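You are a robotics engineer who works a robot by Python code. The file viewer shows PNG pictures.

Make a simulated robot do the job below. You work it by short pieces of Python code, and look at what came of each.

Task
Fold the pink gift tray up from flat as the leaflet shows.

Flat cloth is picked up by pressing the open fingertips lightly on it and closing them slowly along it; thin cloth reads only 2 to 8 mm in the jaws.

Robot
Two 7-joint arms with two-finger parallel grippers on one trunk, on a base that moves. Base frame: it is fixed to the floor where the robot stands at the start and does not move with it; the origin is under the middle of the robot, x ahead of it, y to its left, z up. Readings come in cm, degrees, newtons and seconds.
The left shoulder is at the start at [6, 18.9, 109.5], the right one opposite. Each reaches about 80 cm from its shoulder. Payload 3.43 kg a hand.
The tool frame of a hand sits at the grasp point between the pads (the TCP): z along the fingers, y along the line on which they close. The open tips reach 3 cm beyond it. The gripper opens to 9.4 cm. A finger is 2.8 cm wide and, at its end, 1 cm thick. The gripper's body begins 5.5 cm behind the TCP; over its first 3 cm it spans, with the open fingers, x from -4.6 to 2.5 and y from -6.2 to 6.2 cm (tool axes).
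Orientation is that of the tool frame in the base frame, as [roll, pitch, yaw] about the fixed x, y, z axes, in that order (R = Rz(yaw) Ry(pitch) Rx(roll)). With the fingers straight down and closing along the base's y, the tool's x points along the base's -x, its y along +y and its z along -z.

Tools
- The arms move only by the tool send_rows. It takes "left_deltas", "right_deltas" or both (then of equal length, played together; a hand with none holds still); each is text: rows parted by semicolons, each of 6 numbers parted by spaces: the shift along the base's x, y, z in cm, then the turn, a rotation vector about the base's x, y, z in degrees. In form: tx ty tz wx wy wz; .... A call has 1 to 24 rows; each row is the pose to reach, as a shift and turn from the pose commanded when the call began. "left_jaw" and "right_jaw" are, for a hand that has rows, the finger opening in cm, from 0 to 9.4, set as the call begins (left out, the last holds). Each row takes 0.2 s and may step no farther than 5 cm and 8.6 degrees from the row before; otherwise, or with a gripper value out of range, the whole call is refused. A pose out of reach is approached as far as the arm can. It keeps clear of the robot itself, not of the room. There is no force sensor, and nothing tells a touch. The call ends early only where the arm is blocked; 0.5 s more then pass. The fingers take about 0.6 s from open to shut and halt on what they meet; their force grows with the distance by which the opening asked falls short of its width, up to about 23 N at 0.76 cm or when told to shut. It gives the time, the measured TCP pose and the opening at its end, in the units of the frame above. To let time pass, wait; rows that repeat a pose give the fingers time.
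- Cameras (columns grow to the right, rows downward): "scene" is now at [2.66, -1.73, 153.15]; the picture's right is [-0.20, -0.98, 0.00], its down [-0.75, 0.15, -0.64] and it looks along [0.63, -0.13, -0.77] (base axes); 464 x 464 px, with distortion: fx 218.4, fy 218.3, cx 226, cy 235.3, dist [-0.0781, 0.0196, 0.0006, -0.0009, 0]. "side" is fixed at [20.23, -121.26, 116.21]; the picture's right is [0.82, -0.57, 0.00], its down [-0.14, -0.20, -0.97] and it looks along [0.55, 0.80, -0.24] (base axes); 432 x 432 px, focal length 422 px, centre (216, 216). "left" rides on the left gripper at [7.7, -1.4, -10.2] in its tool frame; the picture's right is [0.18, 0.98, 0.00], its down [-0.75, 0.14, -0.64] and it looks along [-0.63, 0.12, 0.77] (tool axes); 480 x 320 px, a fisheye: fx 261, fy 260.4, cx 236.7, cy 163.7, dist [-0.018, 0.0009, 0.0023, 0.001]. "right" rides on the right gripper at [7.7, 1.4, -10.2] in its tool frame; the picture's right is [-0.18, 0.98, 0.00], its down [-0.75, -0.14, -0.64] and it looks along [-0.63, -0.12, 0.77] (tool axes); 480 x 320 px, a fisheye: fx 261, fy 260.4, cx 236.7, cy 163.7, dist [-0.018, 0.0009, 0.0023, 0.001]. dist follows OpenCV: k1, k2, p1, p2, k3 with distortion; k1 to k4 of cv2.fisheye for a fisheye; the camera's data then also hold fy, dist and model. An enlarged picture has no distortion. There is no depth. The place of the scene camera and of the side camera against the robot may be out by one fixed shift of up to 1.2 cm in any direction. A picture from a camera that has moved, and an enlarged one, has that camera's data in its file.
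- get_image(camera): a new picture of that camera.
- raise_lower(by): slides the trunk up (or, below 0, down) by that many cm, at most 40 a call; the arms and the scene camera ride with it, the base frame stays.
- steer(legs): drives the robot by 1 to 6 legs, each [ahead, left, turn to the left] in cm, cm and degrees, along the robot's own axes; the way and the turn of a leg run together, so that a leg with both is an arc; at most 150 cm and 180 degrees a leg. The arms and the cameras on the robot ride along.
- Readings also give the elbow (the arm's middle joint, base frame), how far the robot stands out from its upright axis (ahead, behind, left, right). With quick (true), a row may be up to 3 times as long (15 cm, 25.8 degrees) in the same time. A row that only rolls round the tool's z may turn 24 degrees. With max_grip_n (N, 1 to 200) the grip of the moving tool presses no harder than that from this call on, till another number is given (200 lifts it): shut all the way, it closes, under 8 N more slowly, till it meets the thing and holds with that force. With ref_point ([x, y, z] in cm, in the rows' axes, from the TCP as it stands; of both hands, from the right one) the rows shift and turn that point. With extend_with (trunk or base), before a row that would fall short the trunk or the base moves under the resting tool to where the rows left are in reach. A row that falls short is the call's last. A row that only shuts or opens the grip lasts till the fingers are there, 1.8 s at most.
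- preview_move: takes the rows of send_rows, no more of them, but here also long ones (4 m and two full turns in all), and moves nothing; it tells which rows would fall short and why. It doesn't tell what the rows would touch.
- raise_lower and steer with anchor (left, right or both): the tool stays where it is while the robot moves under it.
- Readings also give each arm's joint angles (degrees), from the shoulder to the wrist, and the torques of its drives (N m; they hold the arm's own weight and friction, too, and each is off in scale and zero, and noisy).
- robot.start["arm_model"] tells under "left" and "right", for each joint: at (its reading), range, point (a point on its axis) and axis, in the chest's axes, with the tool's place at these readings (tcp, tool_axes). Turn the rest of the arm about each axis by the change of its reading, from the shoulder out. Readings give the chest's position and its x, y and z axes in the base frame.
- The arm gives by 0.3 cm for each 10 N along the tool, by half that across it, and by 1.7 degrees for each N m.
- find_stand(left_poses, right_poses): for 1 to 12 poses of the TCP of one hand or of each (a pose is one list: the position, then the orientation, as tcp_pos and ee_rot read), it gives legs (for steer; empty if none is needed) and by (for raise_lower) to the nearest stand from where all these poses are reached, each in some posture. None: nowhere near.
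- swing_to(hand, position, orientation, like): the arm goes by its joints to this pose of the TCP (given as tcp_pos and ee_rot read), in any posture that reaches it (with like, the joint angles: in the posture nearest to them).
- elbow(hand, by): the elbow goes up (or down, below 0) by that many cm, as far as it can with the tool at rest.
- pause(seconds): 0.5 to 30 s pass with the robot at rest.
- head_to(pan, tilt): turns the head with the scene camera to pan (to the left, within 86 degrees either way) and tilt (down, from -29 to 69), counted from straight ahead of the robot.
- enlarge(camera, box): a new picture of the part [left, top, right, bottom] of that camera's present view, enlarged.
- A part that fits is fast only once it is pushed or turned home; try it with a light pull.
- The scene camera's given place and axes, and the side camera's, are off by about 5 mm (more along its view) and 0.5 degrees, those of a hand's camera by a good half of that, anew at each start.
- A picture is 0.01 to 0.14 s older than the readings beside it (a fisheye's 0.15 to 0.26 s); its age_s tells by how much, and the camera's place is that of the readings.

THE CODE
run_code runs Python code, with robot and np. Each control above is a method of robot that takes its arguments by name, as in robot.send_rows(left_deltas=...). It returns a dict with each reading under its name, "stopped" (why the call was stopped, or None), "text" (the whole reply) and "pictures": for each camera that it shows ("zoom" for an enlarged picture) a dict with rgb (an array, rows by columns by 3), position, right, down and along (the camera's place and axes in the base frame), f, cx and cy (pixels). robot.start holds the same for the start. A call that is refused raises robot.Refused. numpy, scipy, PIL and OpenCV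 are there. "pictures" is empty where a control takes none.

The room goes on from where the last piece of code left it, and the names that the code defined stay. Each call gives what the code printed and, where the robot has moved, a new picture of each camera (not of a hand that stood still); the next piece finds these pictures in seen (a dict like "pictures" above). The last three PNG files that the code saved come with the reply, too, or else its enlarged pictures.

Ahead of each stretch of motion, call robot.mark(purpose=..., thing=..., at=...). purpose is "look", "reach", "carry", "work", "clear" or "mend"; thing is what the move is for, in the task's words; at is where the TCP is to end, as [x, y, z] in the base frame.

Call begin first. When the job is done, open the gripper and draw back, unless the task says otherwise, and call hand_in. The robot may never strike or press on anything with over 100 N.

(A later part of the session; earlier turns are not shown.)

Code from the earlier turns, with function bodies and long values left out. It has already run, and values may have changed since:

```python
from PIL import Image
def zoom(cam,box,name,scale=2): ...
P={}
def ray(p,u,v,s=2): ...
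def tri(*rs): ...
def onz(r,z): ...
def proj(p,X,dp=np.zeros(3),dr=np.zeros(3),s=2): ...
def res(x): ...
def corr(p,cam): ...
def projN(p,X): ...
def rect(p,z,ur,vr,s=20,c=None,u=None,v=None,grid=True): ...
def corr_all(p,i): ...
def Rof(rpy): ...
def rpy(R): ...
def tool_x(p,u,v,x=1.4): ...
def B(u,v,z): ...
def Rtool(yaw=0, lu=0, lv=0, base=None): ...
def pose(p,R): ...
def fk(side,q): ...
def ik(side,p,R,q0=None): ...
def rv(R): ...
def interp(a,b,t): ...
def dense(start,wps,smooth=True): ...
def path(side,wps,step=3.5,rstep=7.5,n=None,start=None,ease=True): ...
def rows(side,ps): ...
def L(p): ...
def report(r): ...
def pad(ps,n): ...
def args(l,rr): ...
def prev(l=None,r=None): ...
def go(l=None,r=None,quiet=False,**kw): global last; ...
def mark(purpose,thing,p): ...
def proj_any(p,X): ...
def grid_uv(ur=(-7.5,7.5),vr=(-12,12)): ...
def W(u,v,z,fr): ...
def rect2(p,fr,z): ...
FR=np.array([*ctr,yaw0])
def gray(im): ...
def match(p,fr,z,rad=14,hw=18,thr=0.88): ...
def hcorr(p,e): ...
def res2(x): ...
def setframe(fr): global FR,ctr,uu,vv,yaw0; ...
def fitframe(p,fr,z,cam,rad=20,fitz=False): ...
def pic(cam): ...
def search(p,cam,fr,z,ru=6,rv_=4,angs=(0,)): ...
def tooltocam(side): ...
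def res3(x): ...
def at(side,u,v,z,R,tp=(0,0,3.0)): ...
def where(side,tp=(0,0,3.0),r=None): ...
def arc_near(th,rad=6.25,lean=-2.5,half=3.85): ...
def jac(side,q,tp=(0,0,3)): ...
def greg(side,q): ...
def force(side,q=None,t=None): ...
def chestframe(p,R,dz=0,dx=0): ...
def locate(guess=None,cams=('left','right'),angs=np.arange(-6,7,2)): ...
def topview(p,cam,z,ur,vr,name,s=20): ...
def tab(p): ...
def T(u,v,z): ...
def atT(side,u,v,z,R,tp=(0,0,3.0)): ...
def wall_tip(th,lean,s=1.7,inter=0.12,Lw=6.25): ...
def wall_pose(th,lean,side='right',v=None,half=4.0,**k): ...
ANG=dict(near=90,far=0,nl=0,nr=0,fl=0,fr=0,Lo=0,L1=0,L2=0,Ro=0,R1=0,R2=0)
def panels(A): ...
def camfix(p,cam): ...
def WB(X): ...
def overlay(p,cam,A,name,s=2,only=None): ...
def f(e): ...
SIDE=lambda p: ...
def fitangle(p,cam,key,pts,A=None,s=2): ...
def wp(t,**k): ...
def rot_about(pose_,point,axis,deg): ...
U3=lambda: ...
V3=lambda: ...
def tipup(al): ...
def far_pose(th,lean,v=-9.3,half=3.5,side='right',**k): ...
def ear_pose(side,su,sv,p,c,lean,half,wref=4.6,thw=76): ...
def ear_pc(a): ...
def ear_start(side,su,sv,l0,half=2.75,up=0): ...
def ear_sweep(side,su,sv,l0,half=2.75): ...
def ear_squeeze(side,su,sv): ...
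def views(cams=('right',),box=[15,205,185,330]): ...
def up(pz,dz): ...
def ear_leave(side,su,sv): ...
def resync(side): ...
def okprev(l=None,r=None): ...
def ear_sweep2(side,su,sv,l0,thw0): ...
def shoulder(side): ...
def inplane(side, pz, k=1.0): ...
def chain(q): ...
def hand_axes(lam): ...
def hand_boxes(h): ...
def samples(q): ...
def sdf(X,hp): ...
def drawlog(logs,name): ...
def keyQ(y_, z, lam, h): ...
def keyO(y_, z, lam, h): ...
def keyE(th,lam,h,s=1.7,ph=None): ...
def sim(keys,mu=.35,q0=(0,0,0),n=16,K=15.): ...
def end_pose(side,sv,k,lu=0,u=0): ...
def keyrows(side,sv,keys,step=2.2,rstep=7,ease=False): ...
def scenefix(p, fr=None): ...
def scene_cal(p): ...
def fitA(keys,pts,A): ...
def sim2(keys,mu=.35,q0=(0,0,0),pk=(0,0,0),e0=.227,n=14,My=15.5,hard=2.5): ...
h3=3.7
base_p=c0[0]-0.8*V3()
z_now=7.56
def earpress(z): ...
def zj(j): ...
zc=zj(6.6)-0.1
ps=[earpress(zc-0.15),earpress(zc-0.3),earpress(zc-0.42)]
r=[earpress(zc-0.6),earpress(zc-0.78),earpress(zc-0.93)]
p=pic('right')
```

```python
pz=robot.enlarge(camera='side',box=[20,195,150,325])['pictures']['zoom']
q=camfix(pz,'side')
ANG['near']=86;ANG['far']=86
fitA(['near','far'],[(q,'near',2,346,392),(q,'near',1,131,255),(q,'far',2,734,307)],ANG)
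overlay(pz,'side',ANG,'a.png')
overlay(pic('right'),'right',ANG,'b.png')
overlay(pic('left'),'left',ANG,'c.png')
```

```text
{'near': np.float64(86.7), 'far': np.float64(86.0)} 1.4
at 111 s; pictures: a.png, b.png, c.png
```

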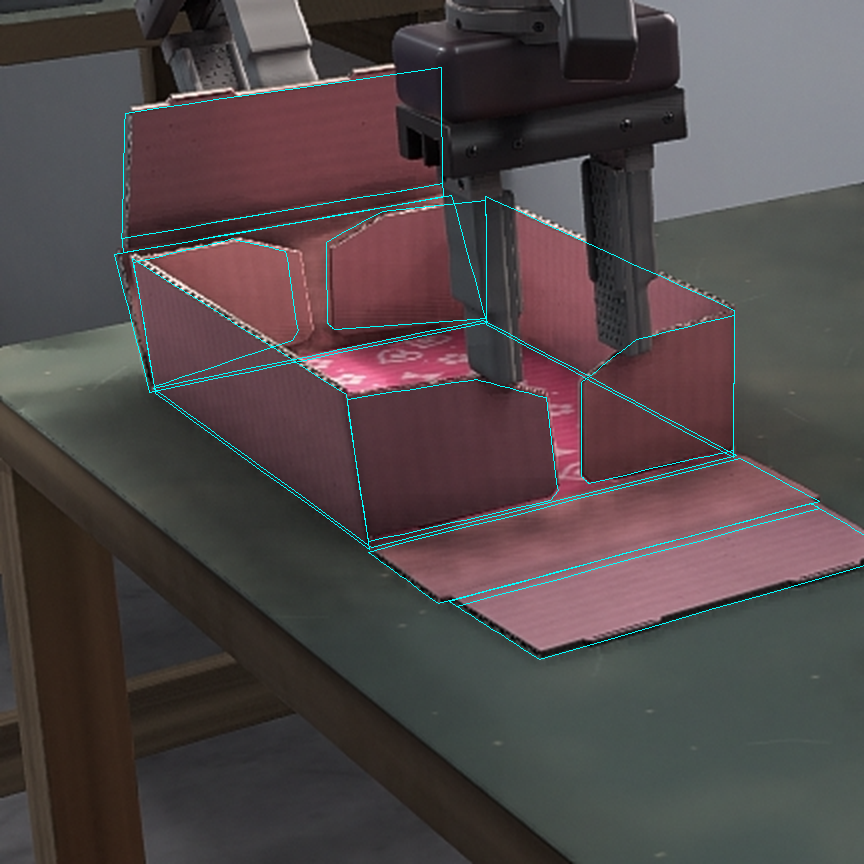

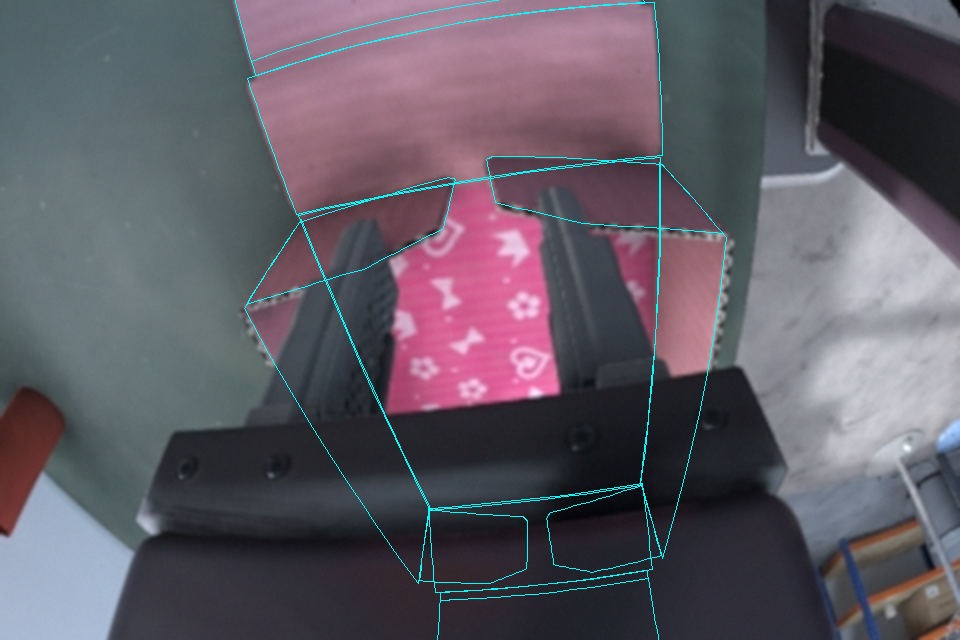

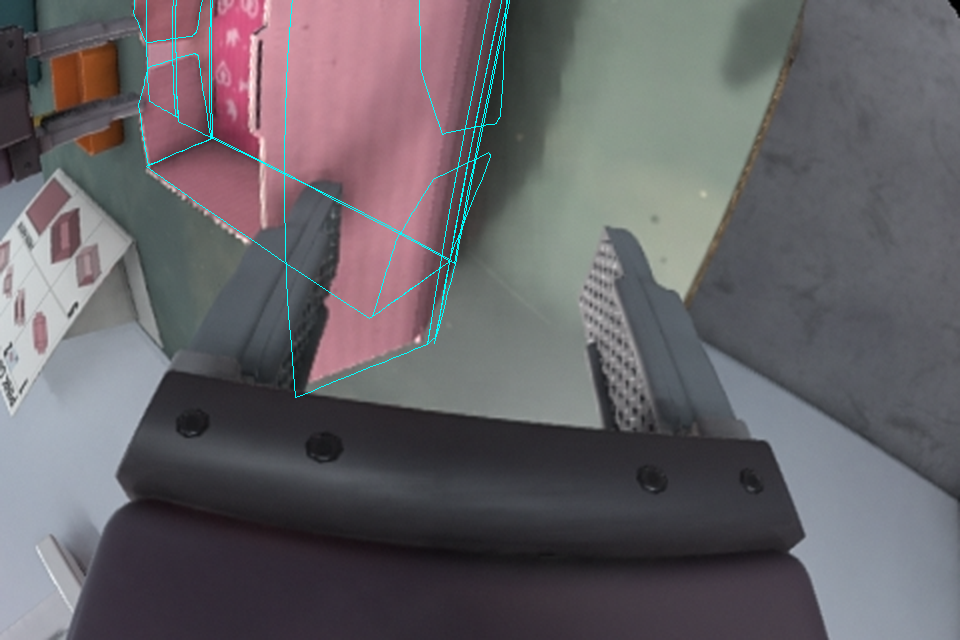

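```python
ks=[keyQ(-0.9,11.0,34,h3),keyQ(-3.0,10.5,32,h3),keyQ(-4.6,9.7,29,h3),keyQ(-5.6,8.5,25,h3),keyQ(-6.0,7.2,18,h3)]
l=path('left',[end_pose('left',1,k) for k in ks],step=1.6,rstep=5)
print(len(l)); okprev(l=l)
mark('work','left inner wall of the pink gift tray (roll it over the ears)',l[-1][0])
o=go(l=l)
print(where('left'),where('right'))
zoom('side',[25,200,115,290],'a.png')
zoom('scene',[140,255,220,335],'b.png')
p=pic('left'); Image.fromarray(p['rgb']).resize((960,640),Image.LANCZOS).save('c.png')
```

```text
8
PREVIEW 8 0 every row is in reach
left uvz [ 0.2  11.33 84.74] err [ 0.2  -0.12  0.24] rot err [-0.1 -0.5  0.3] jaw 7.4 q [1.3, 39.7, 29.6, 99.4, 59.5, 21.2, -59.0] tq [-0.1, -13.76, -8.28, -0.37, 0.23, 0.22, 0.06]
right uvz [-6.000e-02 -1.271e+01  8.495e+01] err [-0.17  0.32  0.42] rot err [-0.2 -0.4  0.1] jaw 4.16 q [-13.2, 25.3, 53.0, 81.7, -0.8, 19.5, -75.8] tq [0.04, -8.22, -5.71, -2.12, 0.1, -0.4, -0.06]
t 112.6 stopped None chest [14.56, -13.05, 115.58]
[ 0.23 10.39  5.61] [ -0.04 -12.72   5.67]
at 113 s; pictures: scene, left, side, a.png, b.png, c.png
```

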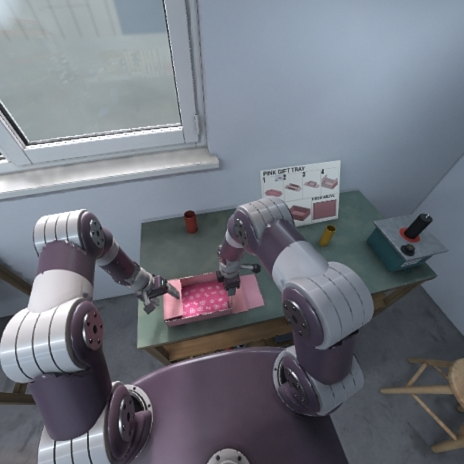

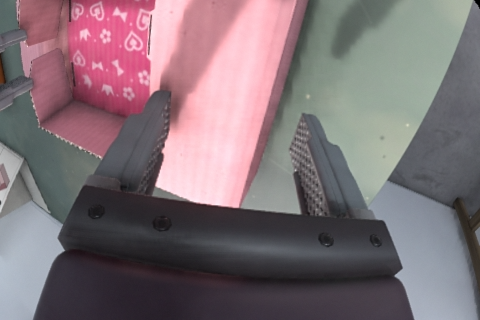

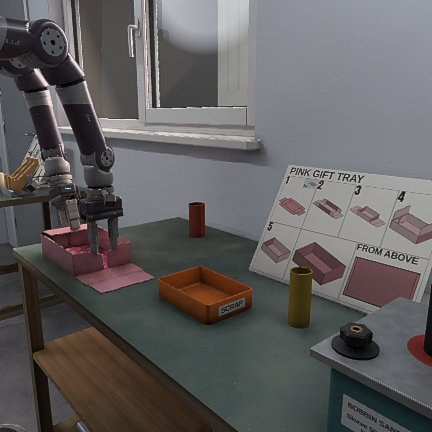

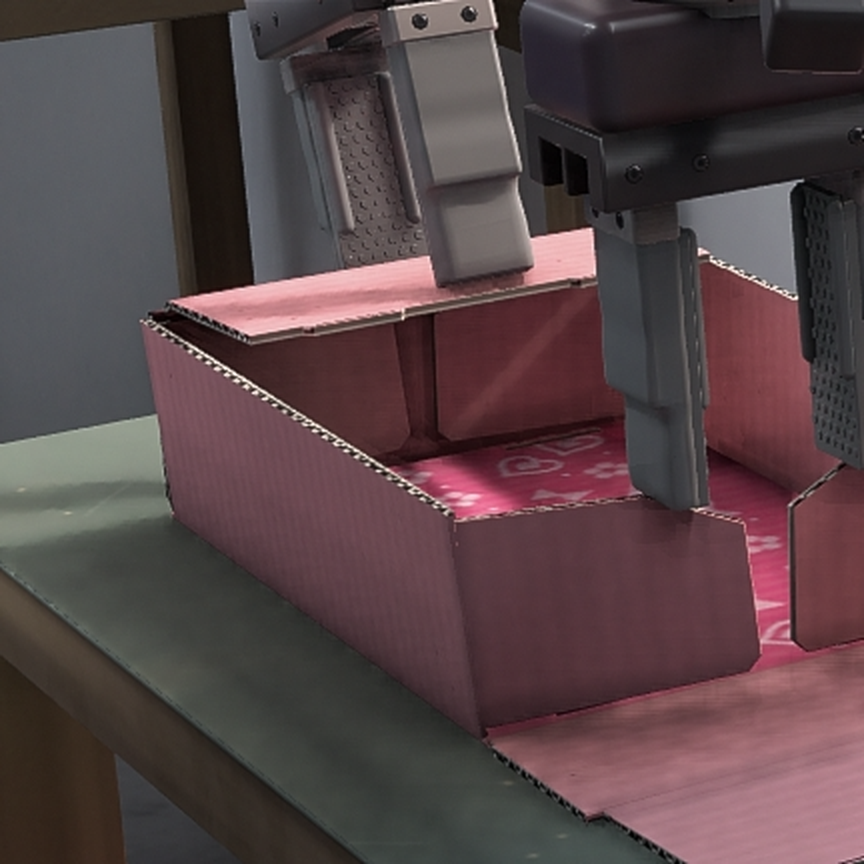

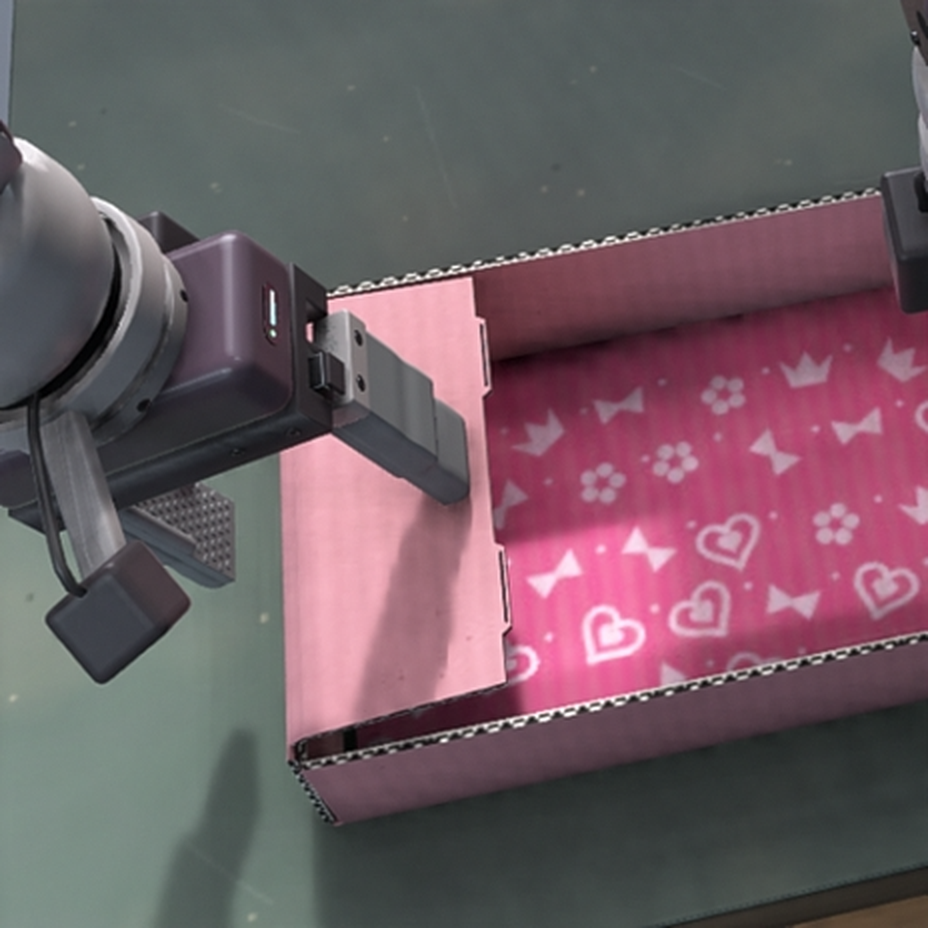

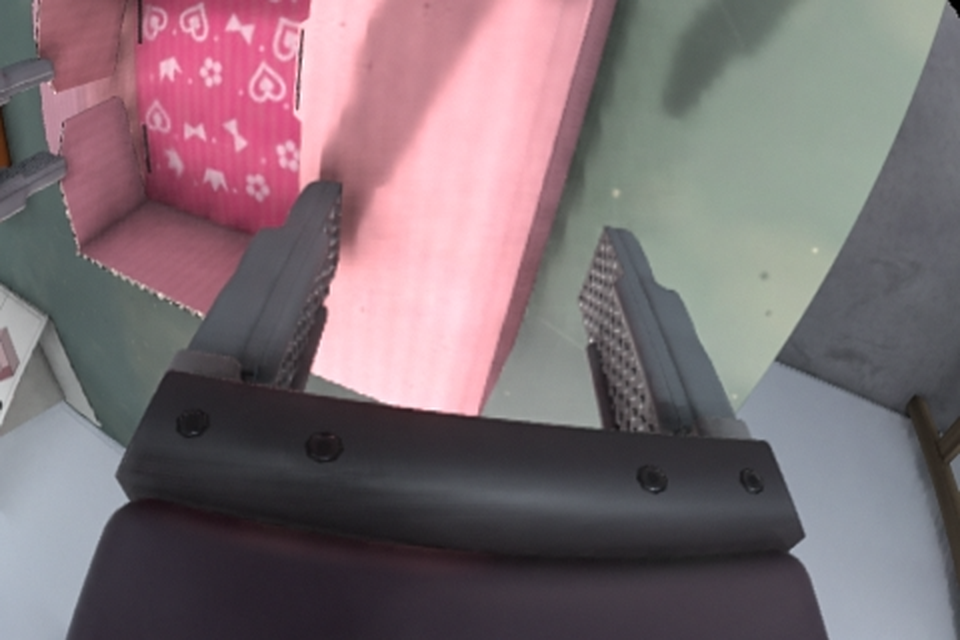

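```python
ks=[keyO(0.5,4.6,14,2.5),keyO(0.4,3.4,12,2.5),keyO(0.5,2.1,8,2.5)]
l=path('left',[end_pose('left',1,k) for k in ks],step=1.0,rstep=4)
print(len(l)); okprev(l=l)
mark('work','left inner wall of the pink gift tray (turn it down inside)',l[-1][0])
o=go(l=l,left_jaw=5.0,max_grip_n=6)
print(where('left'),where('right'))
zoom('side',[25,200,115,290],'a.png')
zoom('scene',[140,255,220,335],'b.png')
p=pic('left'); Image.fromarray(p['rgb']).resize((960,640),Image.LANCZOS).save('c.png')
```

```text
5
PREVIEW 5 0 every row is in reach
left uvz [ 0.22 10.1  81.66] err [ 0.22 -0.29  0.31] rot err [-0.1 -0.4  0.1] jaw 5.1 q [-6.4, 48.1, 22.4, 101.4, 50.4, 10.4, -43.7] tq [0.13, -14.66, -7.72, -0.35, 0.22, 0.21, 0.03]
right uvz [-8.000e-02 -1.276e+01  8.500e+01] err [-0.19  0.27  0.47] rot err [-0.2 -0.4  0.1] jaw 4.16 q [-13.2, 25.3, 53.1, 81.8, -0.9, 19.5, -75.8] tq [-0.2, -8.02, -5.73, -2.31, 0.09, -0.44, 0.01]
t 114.4 stopped None chest [14.59, -13.06, 115.58]
[0.24 9.68 2.41] [ -0.06 -12.77   5.72]
at 114 s; pictures: scene, left, side, a.png, b.png, c.png
```

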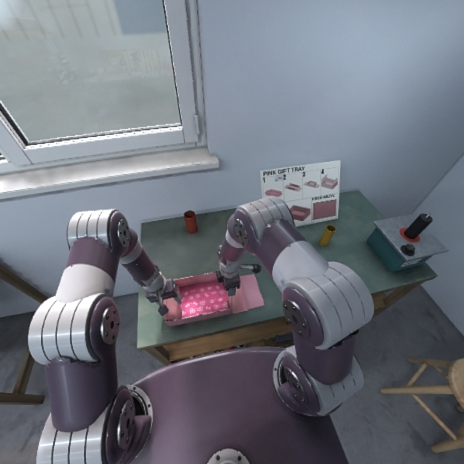

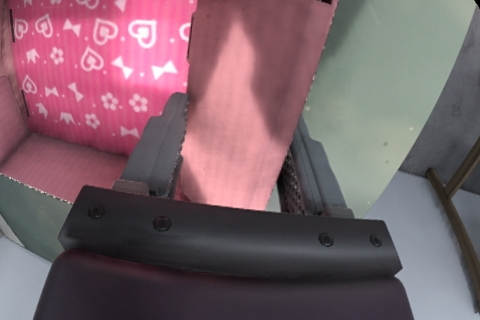

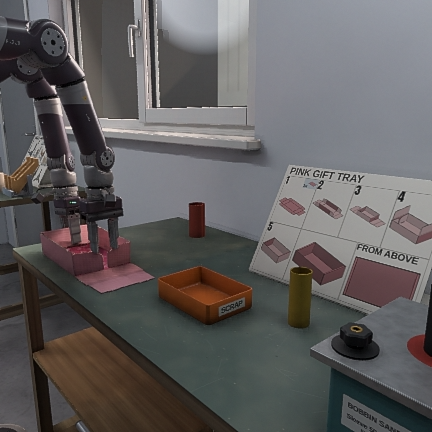

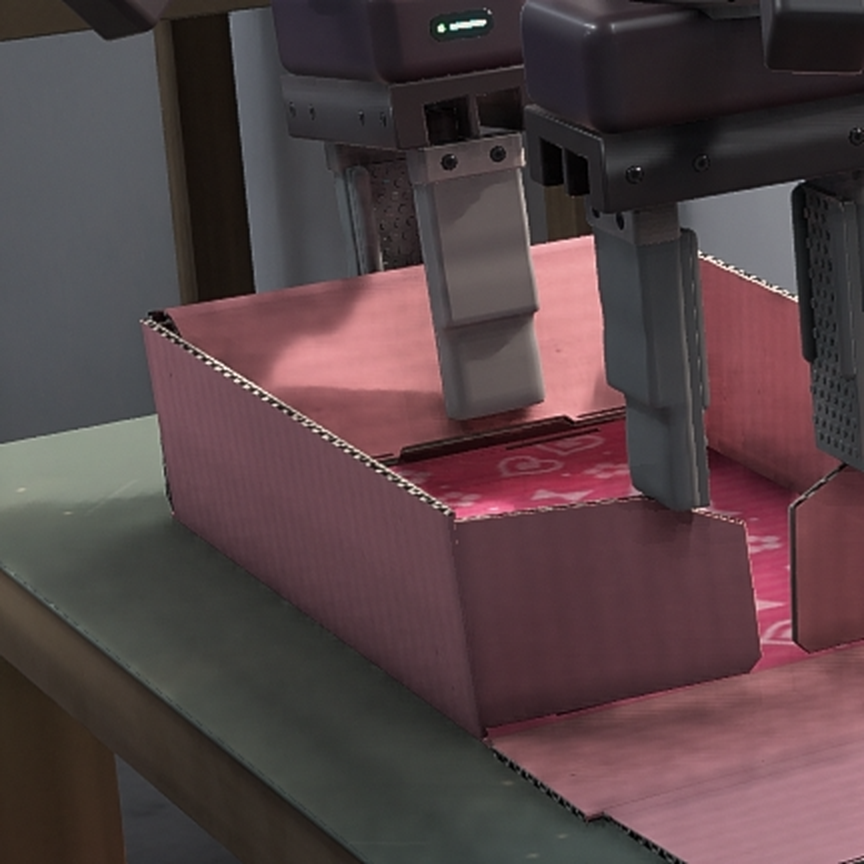

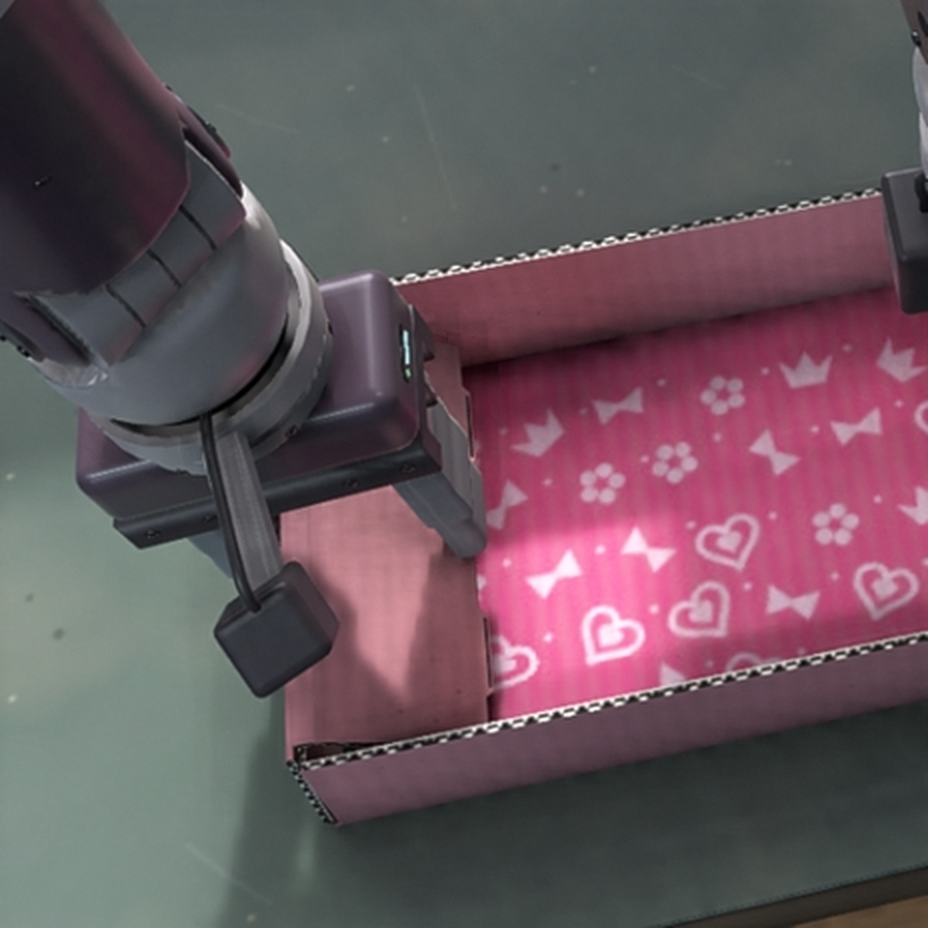

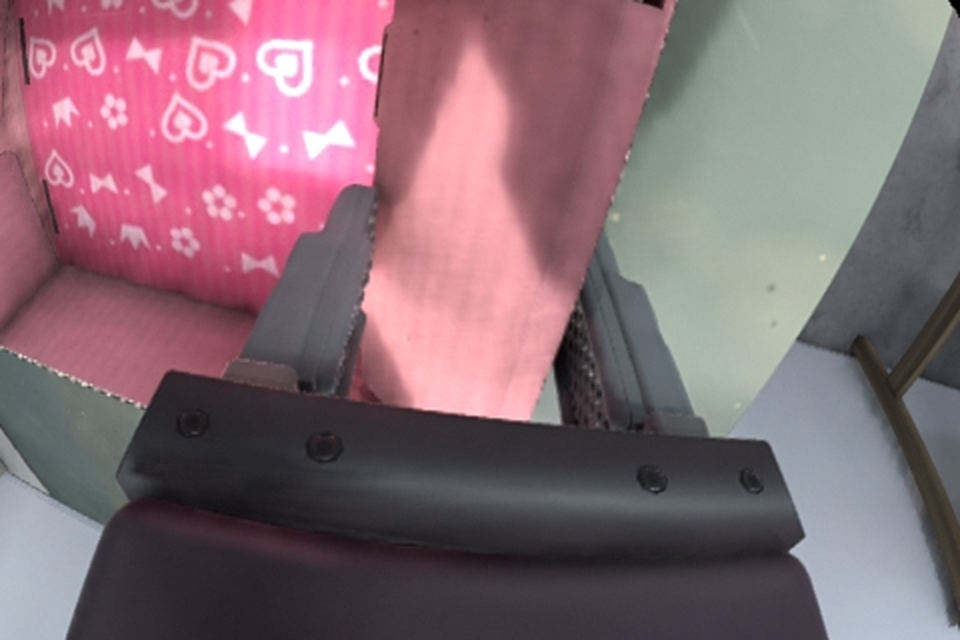

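```python
ks=[[-1.1,1.9,5,0],[-0.45,1.55,2,0],[-0.1,1.4,0,0],[-0.1,1.4,0,0]]
l=[end_pose('left',1,k) for k in ks]
okprev(l=l)
mark('work','left inner wall of the pink gift tray (press it out against the ears)',l[-1][0])
o=go(l=l,left_jaw=0,max_grip_n=7)
print(where('left'),where('right'))
zoom('side',[25,200,115,290],'a.png')
zoom('scene',[140,255,220,335],'b.png')
p=pic('left'); Image.fromarray(p['rgb']).resize((960,640),Image.LANCZOS).save('c.png')
```

```text
PREVIEW 4 0 every row is in reach
left uvz [1.000e-02 1.171e+01 8.061e+01] err [ 0.01 -0.14  0.28] rot err [-0.1 -0.5  0.3] jaw 2.89 q [-8.8, 63.5, -4.5, 116.3, -1.4, 4.2, 10.1] tq [-0.24, -14.33, -7.57, -0.12, 0.1, 0.26, -0.02]
right uvz [ 5.000e-02 -1.268e+01  8.486e+01] err [-0.06  0.35  0.33] rot err [-0.2 -0.3  0.1] jaw 4.22 q [-13.1, 25.4, 53.0, 81.7, -0.8, 19.5, -75.9] tq [-0.55, -9.38, -6.13, -2.03, 0.08, -0.23, 0.02]
t 116.5 stopped None chest [14.77, -13.18, 115.53]
[ 0.04 11.71  1.33] [  0.07 -12.69   5.58]
at 116 s; pictures: scene, left, side, a.png, b.png, c.png
```

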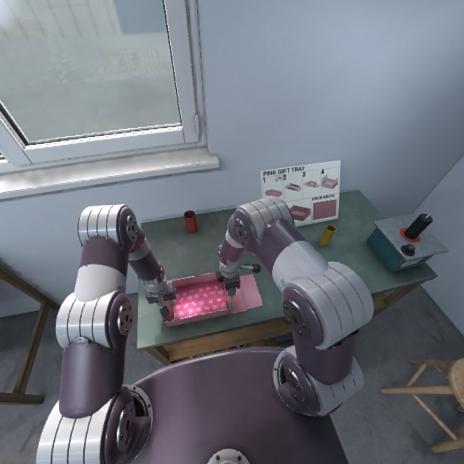

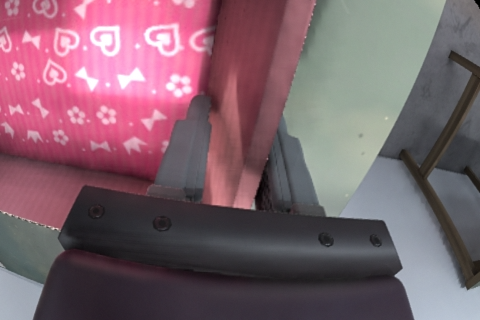

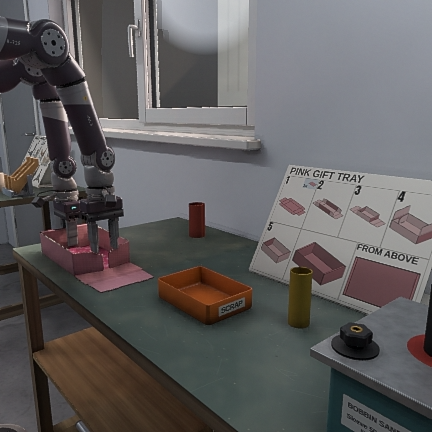

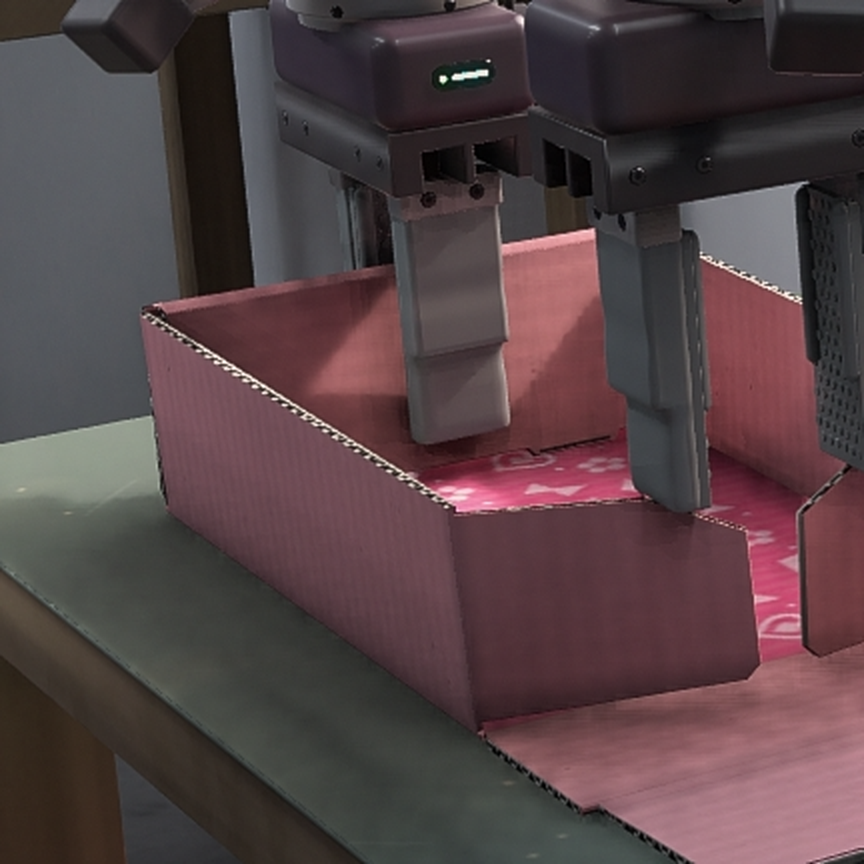

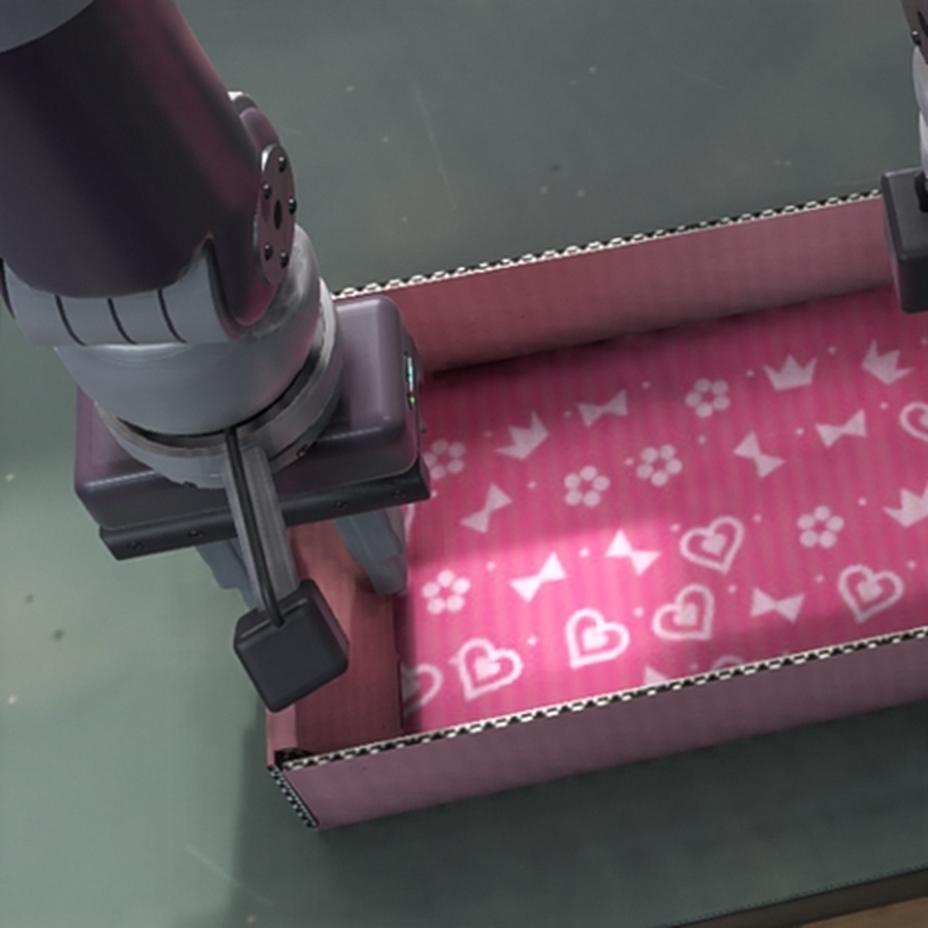

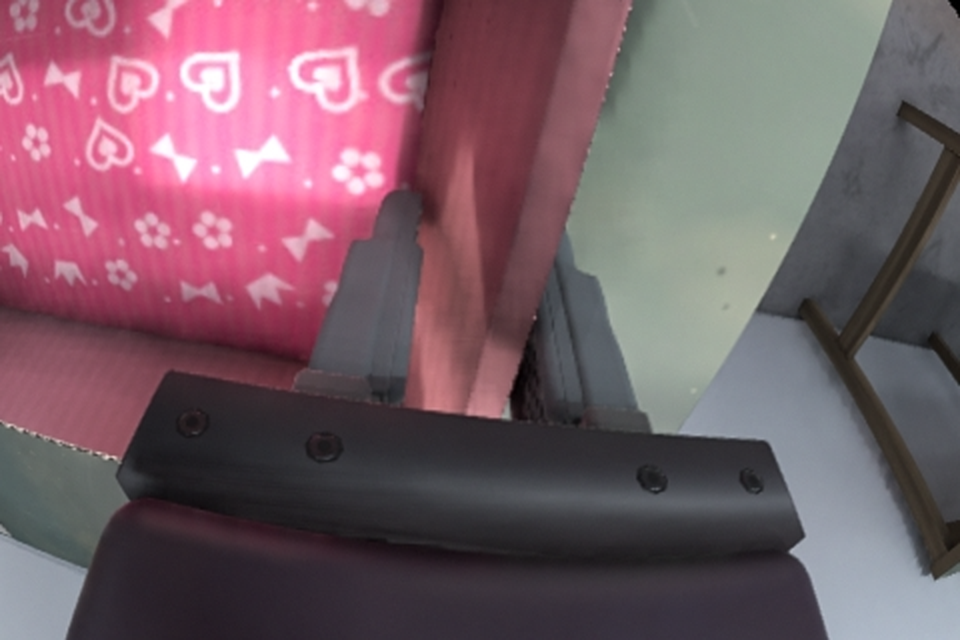

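```python
out,ps=locate(guess=FR+np.array([*(0.8*V3()[:2]),0]),angs=np.arange(-2,3,1))
print(out, FR)
for c,f in out.items(): print(c, L(np.array([f[0],f[1],0]))[:2].round(2), f[2])
```

```text
left n 101 frame [55.05 -6.92  4.96] z 75.94 rms 0.53
right n 38 frame [54.88 -6.69  5.22] z 75.94 rms 0.2
{'left': array([55.04775084, -6.92340698,  4.96290443]), 'right': array([54.87666839, -6.68855035,  5.22018158])} [55.0514463  -7.42007771  5.0134309 ]
left [0.04 0.5 ] 4.9629044332984025
right [-0.11  0.74] 5.220181579564744
at 116 s; pictures: none, as the robot has not moved
```

```python
l=[end_pose('left',1,[0.05,1.45,0,0])]*2
mark('work','left inner wall of the pink gift tray (press it home)',l[-1][0])
o=go(l=l,left_jaw=0,max_grip_n=22)
print(where('left'),where('right'))
zoom('side',[25,200,115,290],'a.png')
zoom('scene',[140,255,220,335],'b.png')
p=pic('left'); Image.fromarray(p['rgb']).resize((960,640),Image.LANCZOS).save('c.png')
```

```text
left uvz [ 0.12 11.79 80.7 ] err [ 0.12 -0.21  0.32] rot err [-0.8 -0.4  0.6] jaw 2.21 q [-7.9, 63.2, -4.1, 116.2, 10.5, 4.3, -2.5] tq [-0.49, -15.23, -7.66, -0.7, 0.09, -0.34, 0.14]
right uvz [ 5.000e-02 -1.265e+01  8.489e+01] err [-0.06  0.38  0.36] rot err [-0.1 -0.2  0.1] jaw 4.21 q [-13.1, 25.6, 52.9, 81.5, -0.3, 19.8, -76.4] tq [-0.51, -8.77, -6.36, -2.47, 0.06, -0.26, 0.0]
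t 117.6 stopped None chest [14.57, -13.04, 115.67]
[ 0.14 11.75  1.42] [  0.06 -12.66   5.61]
at 118 s; pictures: scene, left, side, a.png, b.png, c.png
```

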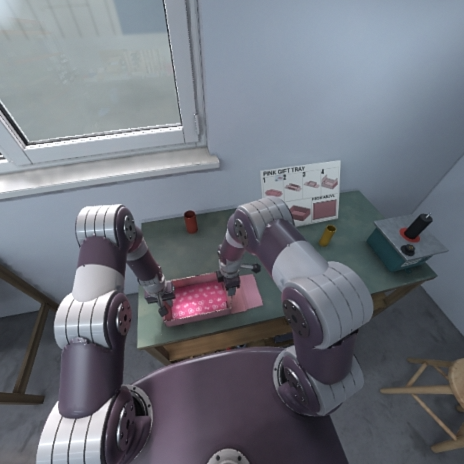

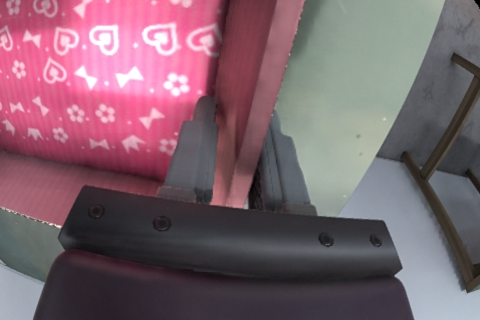

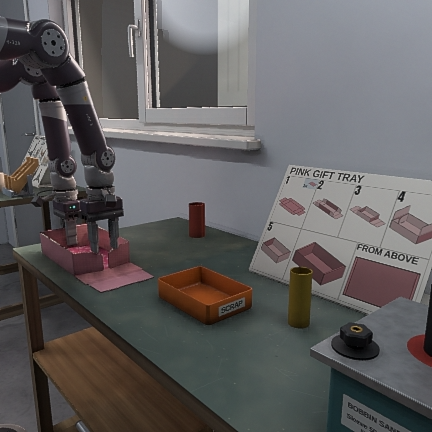

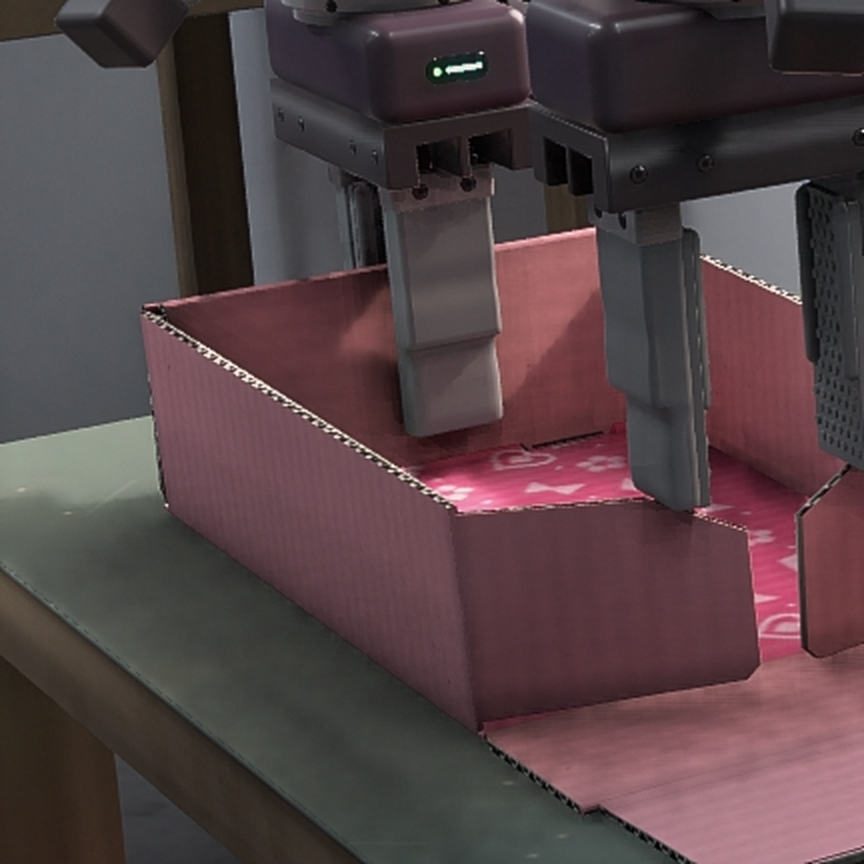

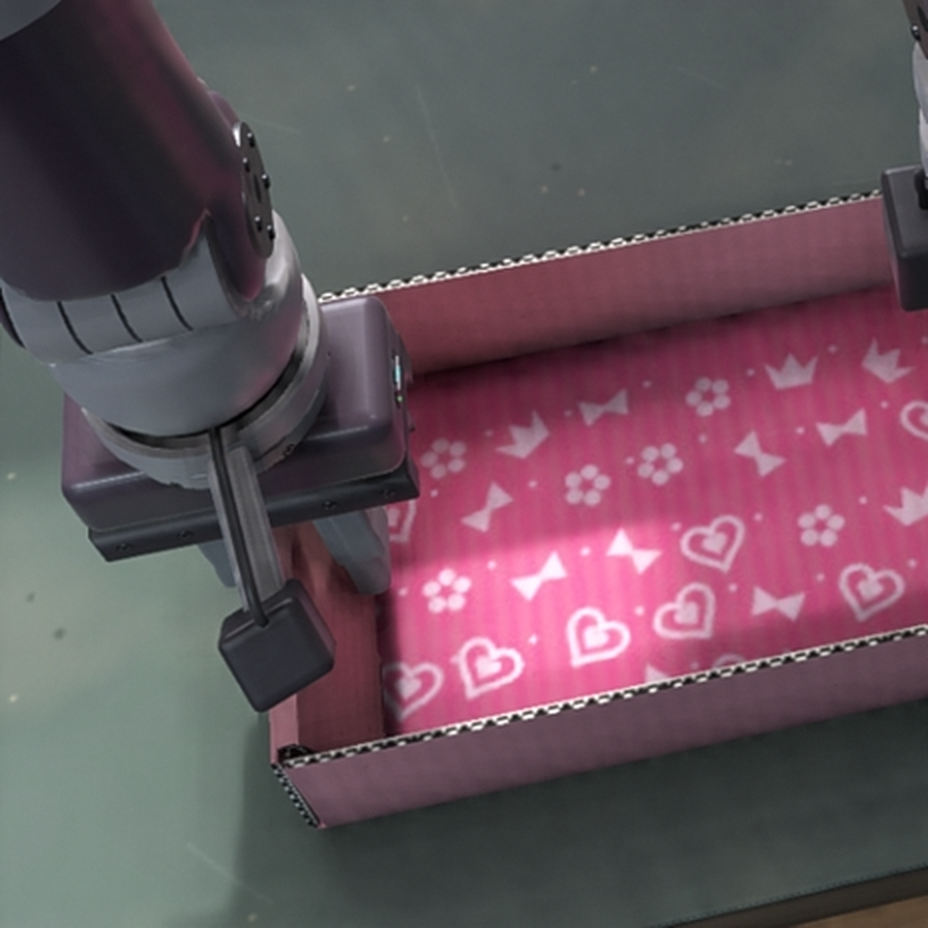

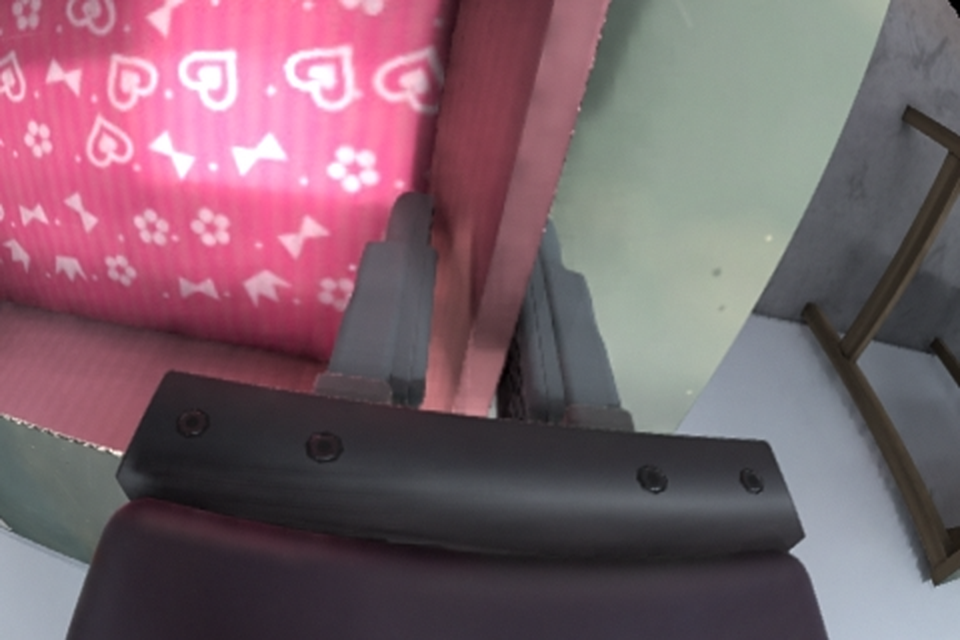

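```python
out,ps=locate(guess=FR+np.array([*(0.5*V3()[:2]),0]),angs=np.arange(-2,3,1))
for c,f in out.items(): print(c, L(np.array([f[0],f[1],0]))[:2].round(2), f[2])
zoom('side',[35,222,75,262],'a.png')
zoom('scene',[155,295,190,330],'b.png')
zoom('left',[160,0,340,180],'c.png')
```

```text
left n 104 frame [55.21 -6.95  4.99] z 75.94 rms 0.37
right n 37 frame [54.85 -6.67  5.35] z 75.94 rms 0.2
left [0.2  0.45] 4.993741882551255
right [-0.13  0.77] 5.350060638118898
at 118 s; pictures: a.png, b.png, c.png
```

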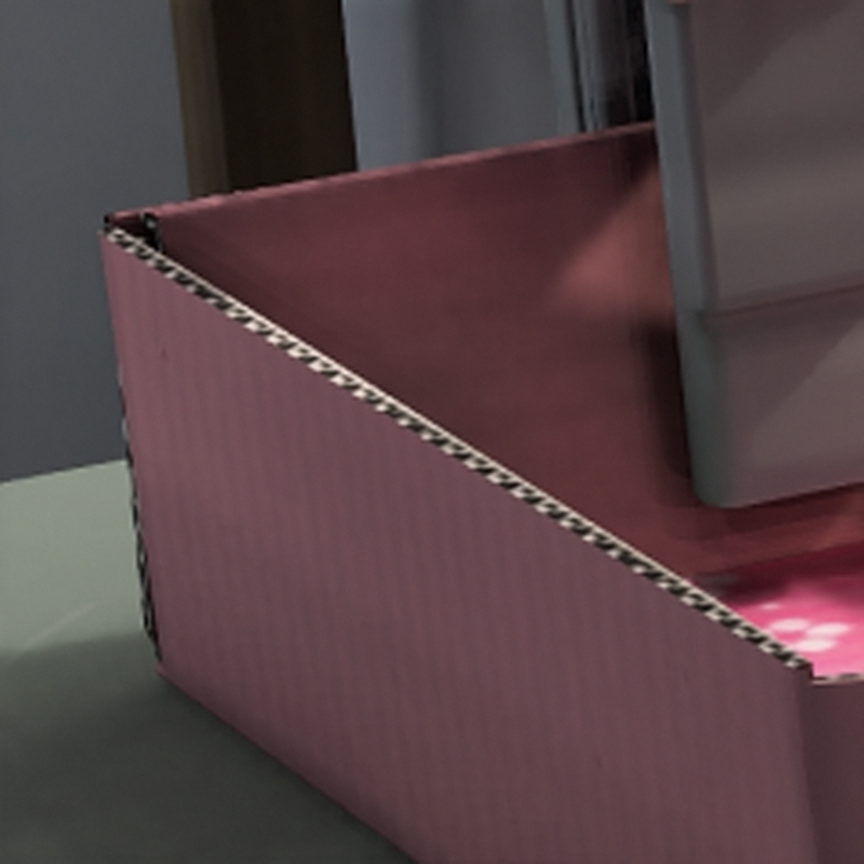

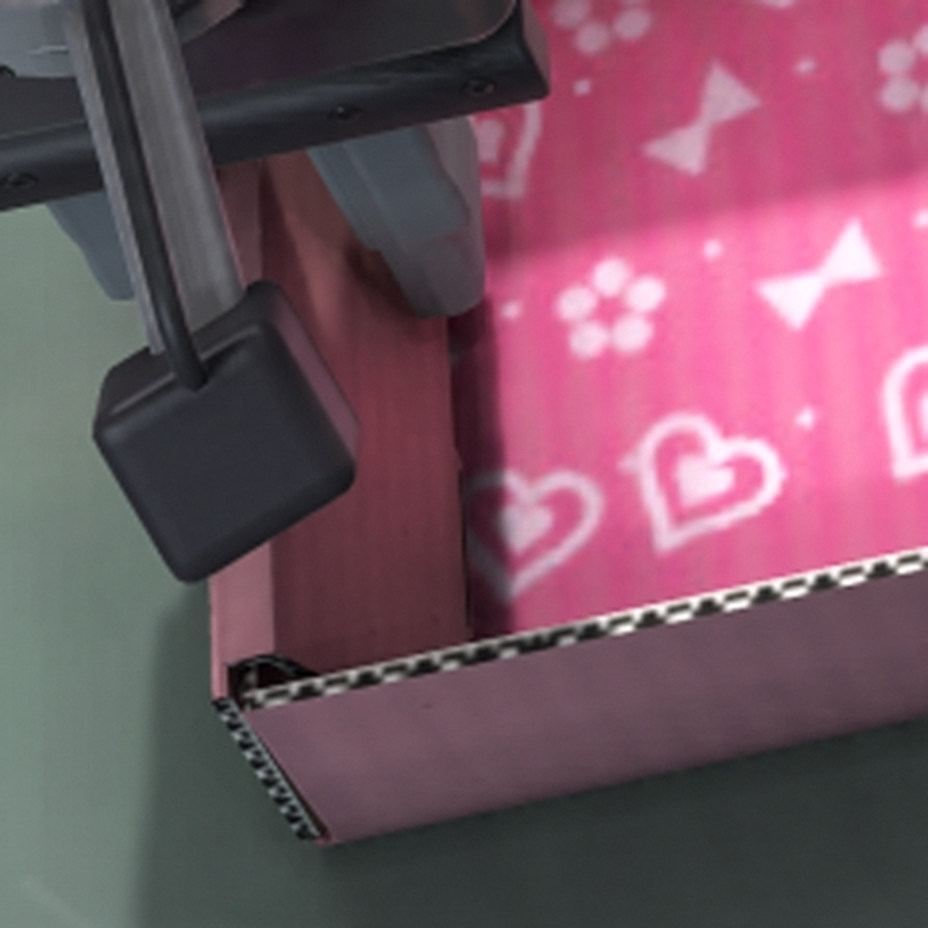

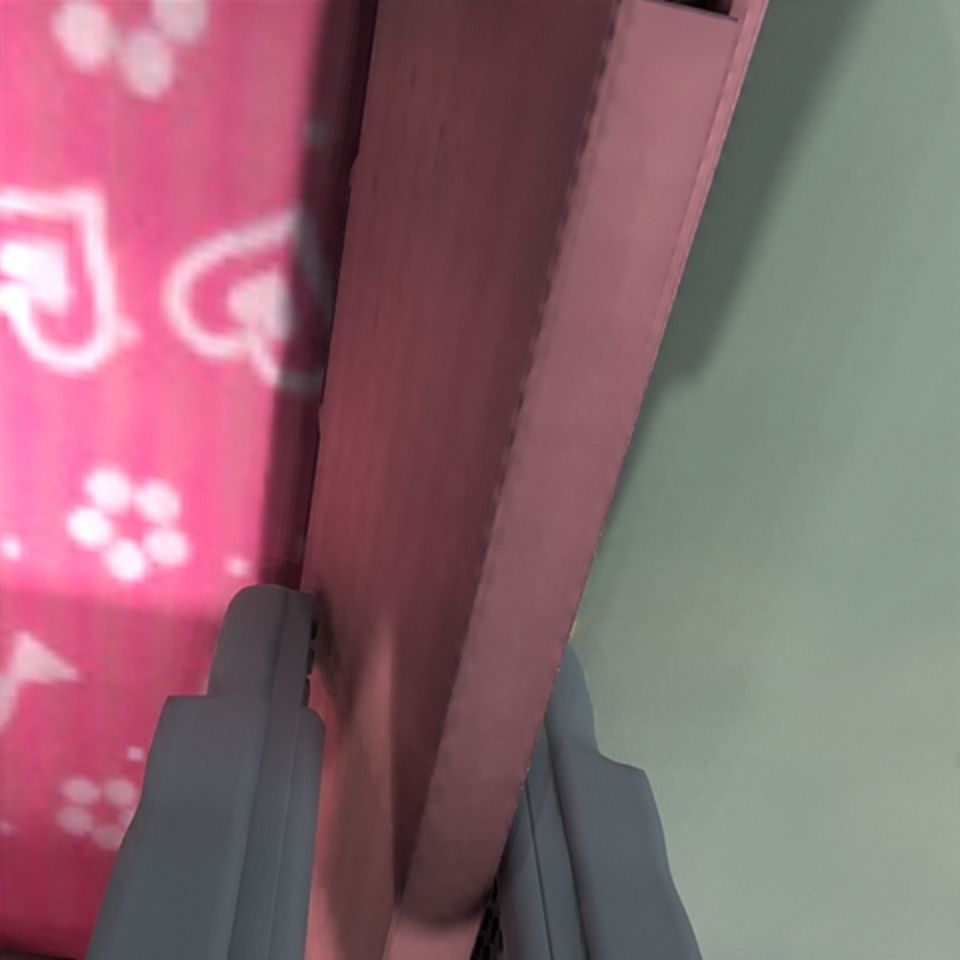

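```python
setframe([55.1,-6.93,5.0])
l=path('left',[end_pose('left',1,[-0.25,0.95,-7,0])],n=3)
okprev(l=l)
mark('work','left inner wall of the pink gift tray (fingertip to its foot)',l[-1][0])
o=go(l=l,left_jaw=3.2)
print(where('left'),where('right'))
zoom('side',[25,200,115,290],'a.png')
zoom('scene',[140,255,220,335],'b.png')
p=pic('left'); Image.fromarray(p['rgb']).resize((960,640),Image.LANCZOS).save('c.png')
```

```text
PREVIEW 3 0 every row is in reach
left uvz [ 0.13 11.   80.09] err [ 0.13 -0.33  0.23] rot err [-0.2 -0.6 -0.1] jaw 3.37 q [-12.5, 58.4, 7.7, 107.8, -44.3, 9.6, 56.1] tq [0.65, -14.29, -7.99, 0.38, 0.23, 0.52, 0.02]
right uvz [-5.000e-02 -1.318e+01  8.486e+01] err [-0.07  0.34  0.33] rot err [-0.   0.1  0.1] jaw 4.23 q [-13.1, 25.7, 52.8, 81.5, -0.2, 20.0, -76.5] tq [-0.11, -9.43, -6.4, -2.22, 0.12, -0.44, -0.07]
t 118.9 stopped None chest [14.53, -13.07, 115.56]
[ 0.16 11.35  0.83] [ -0.05 -13.18   5.58]
at 119 s; pictures: scene, left, side, a.png, b.png, c.png
```

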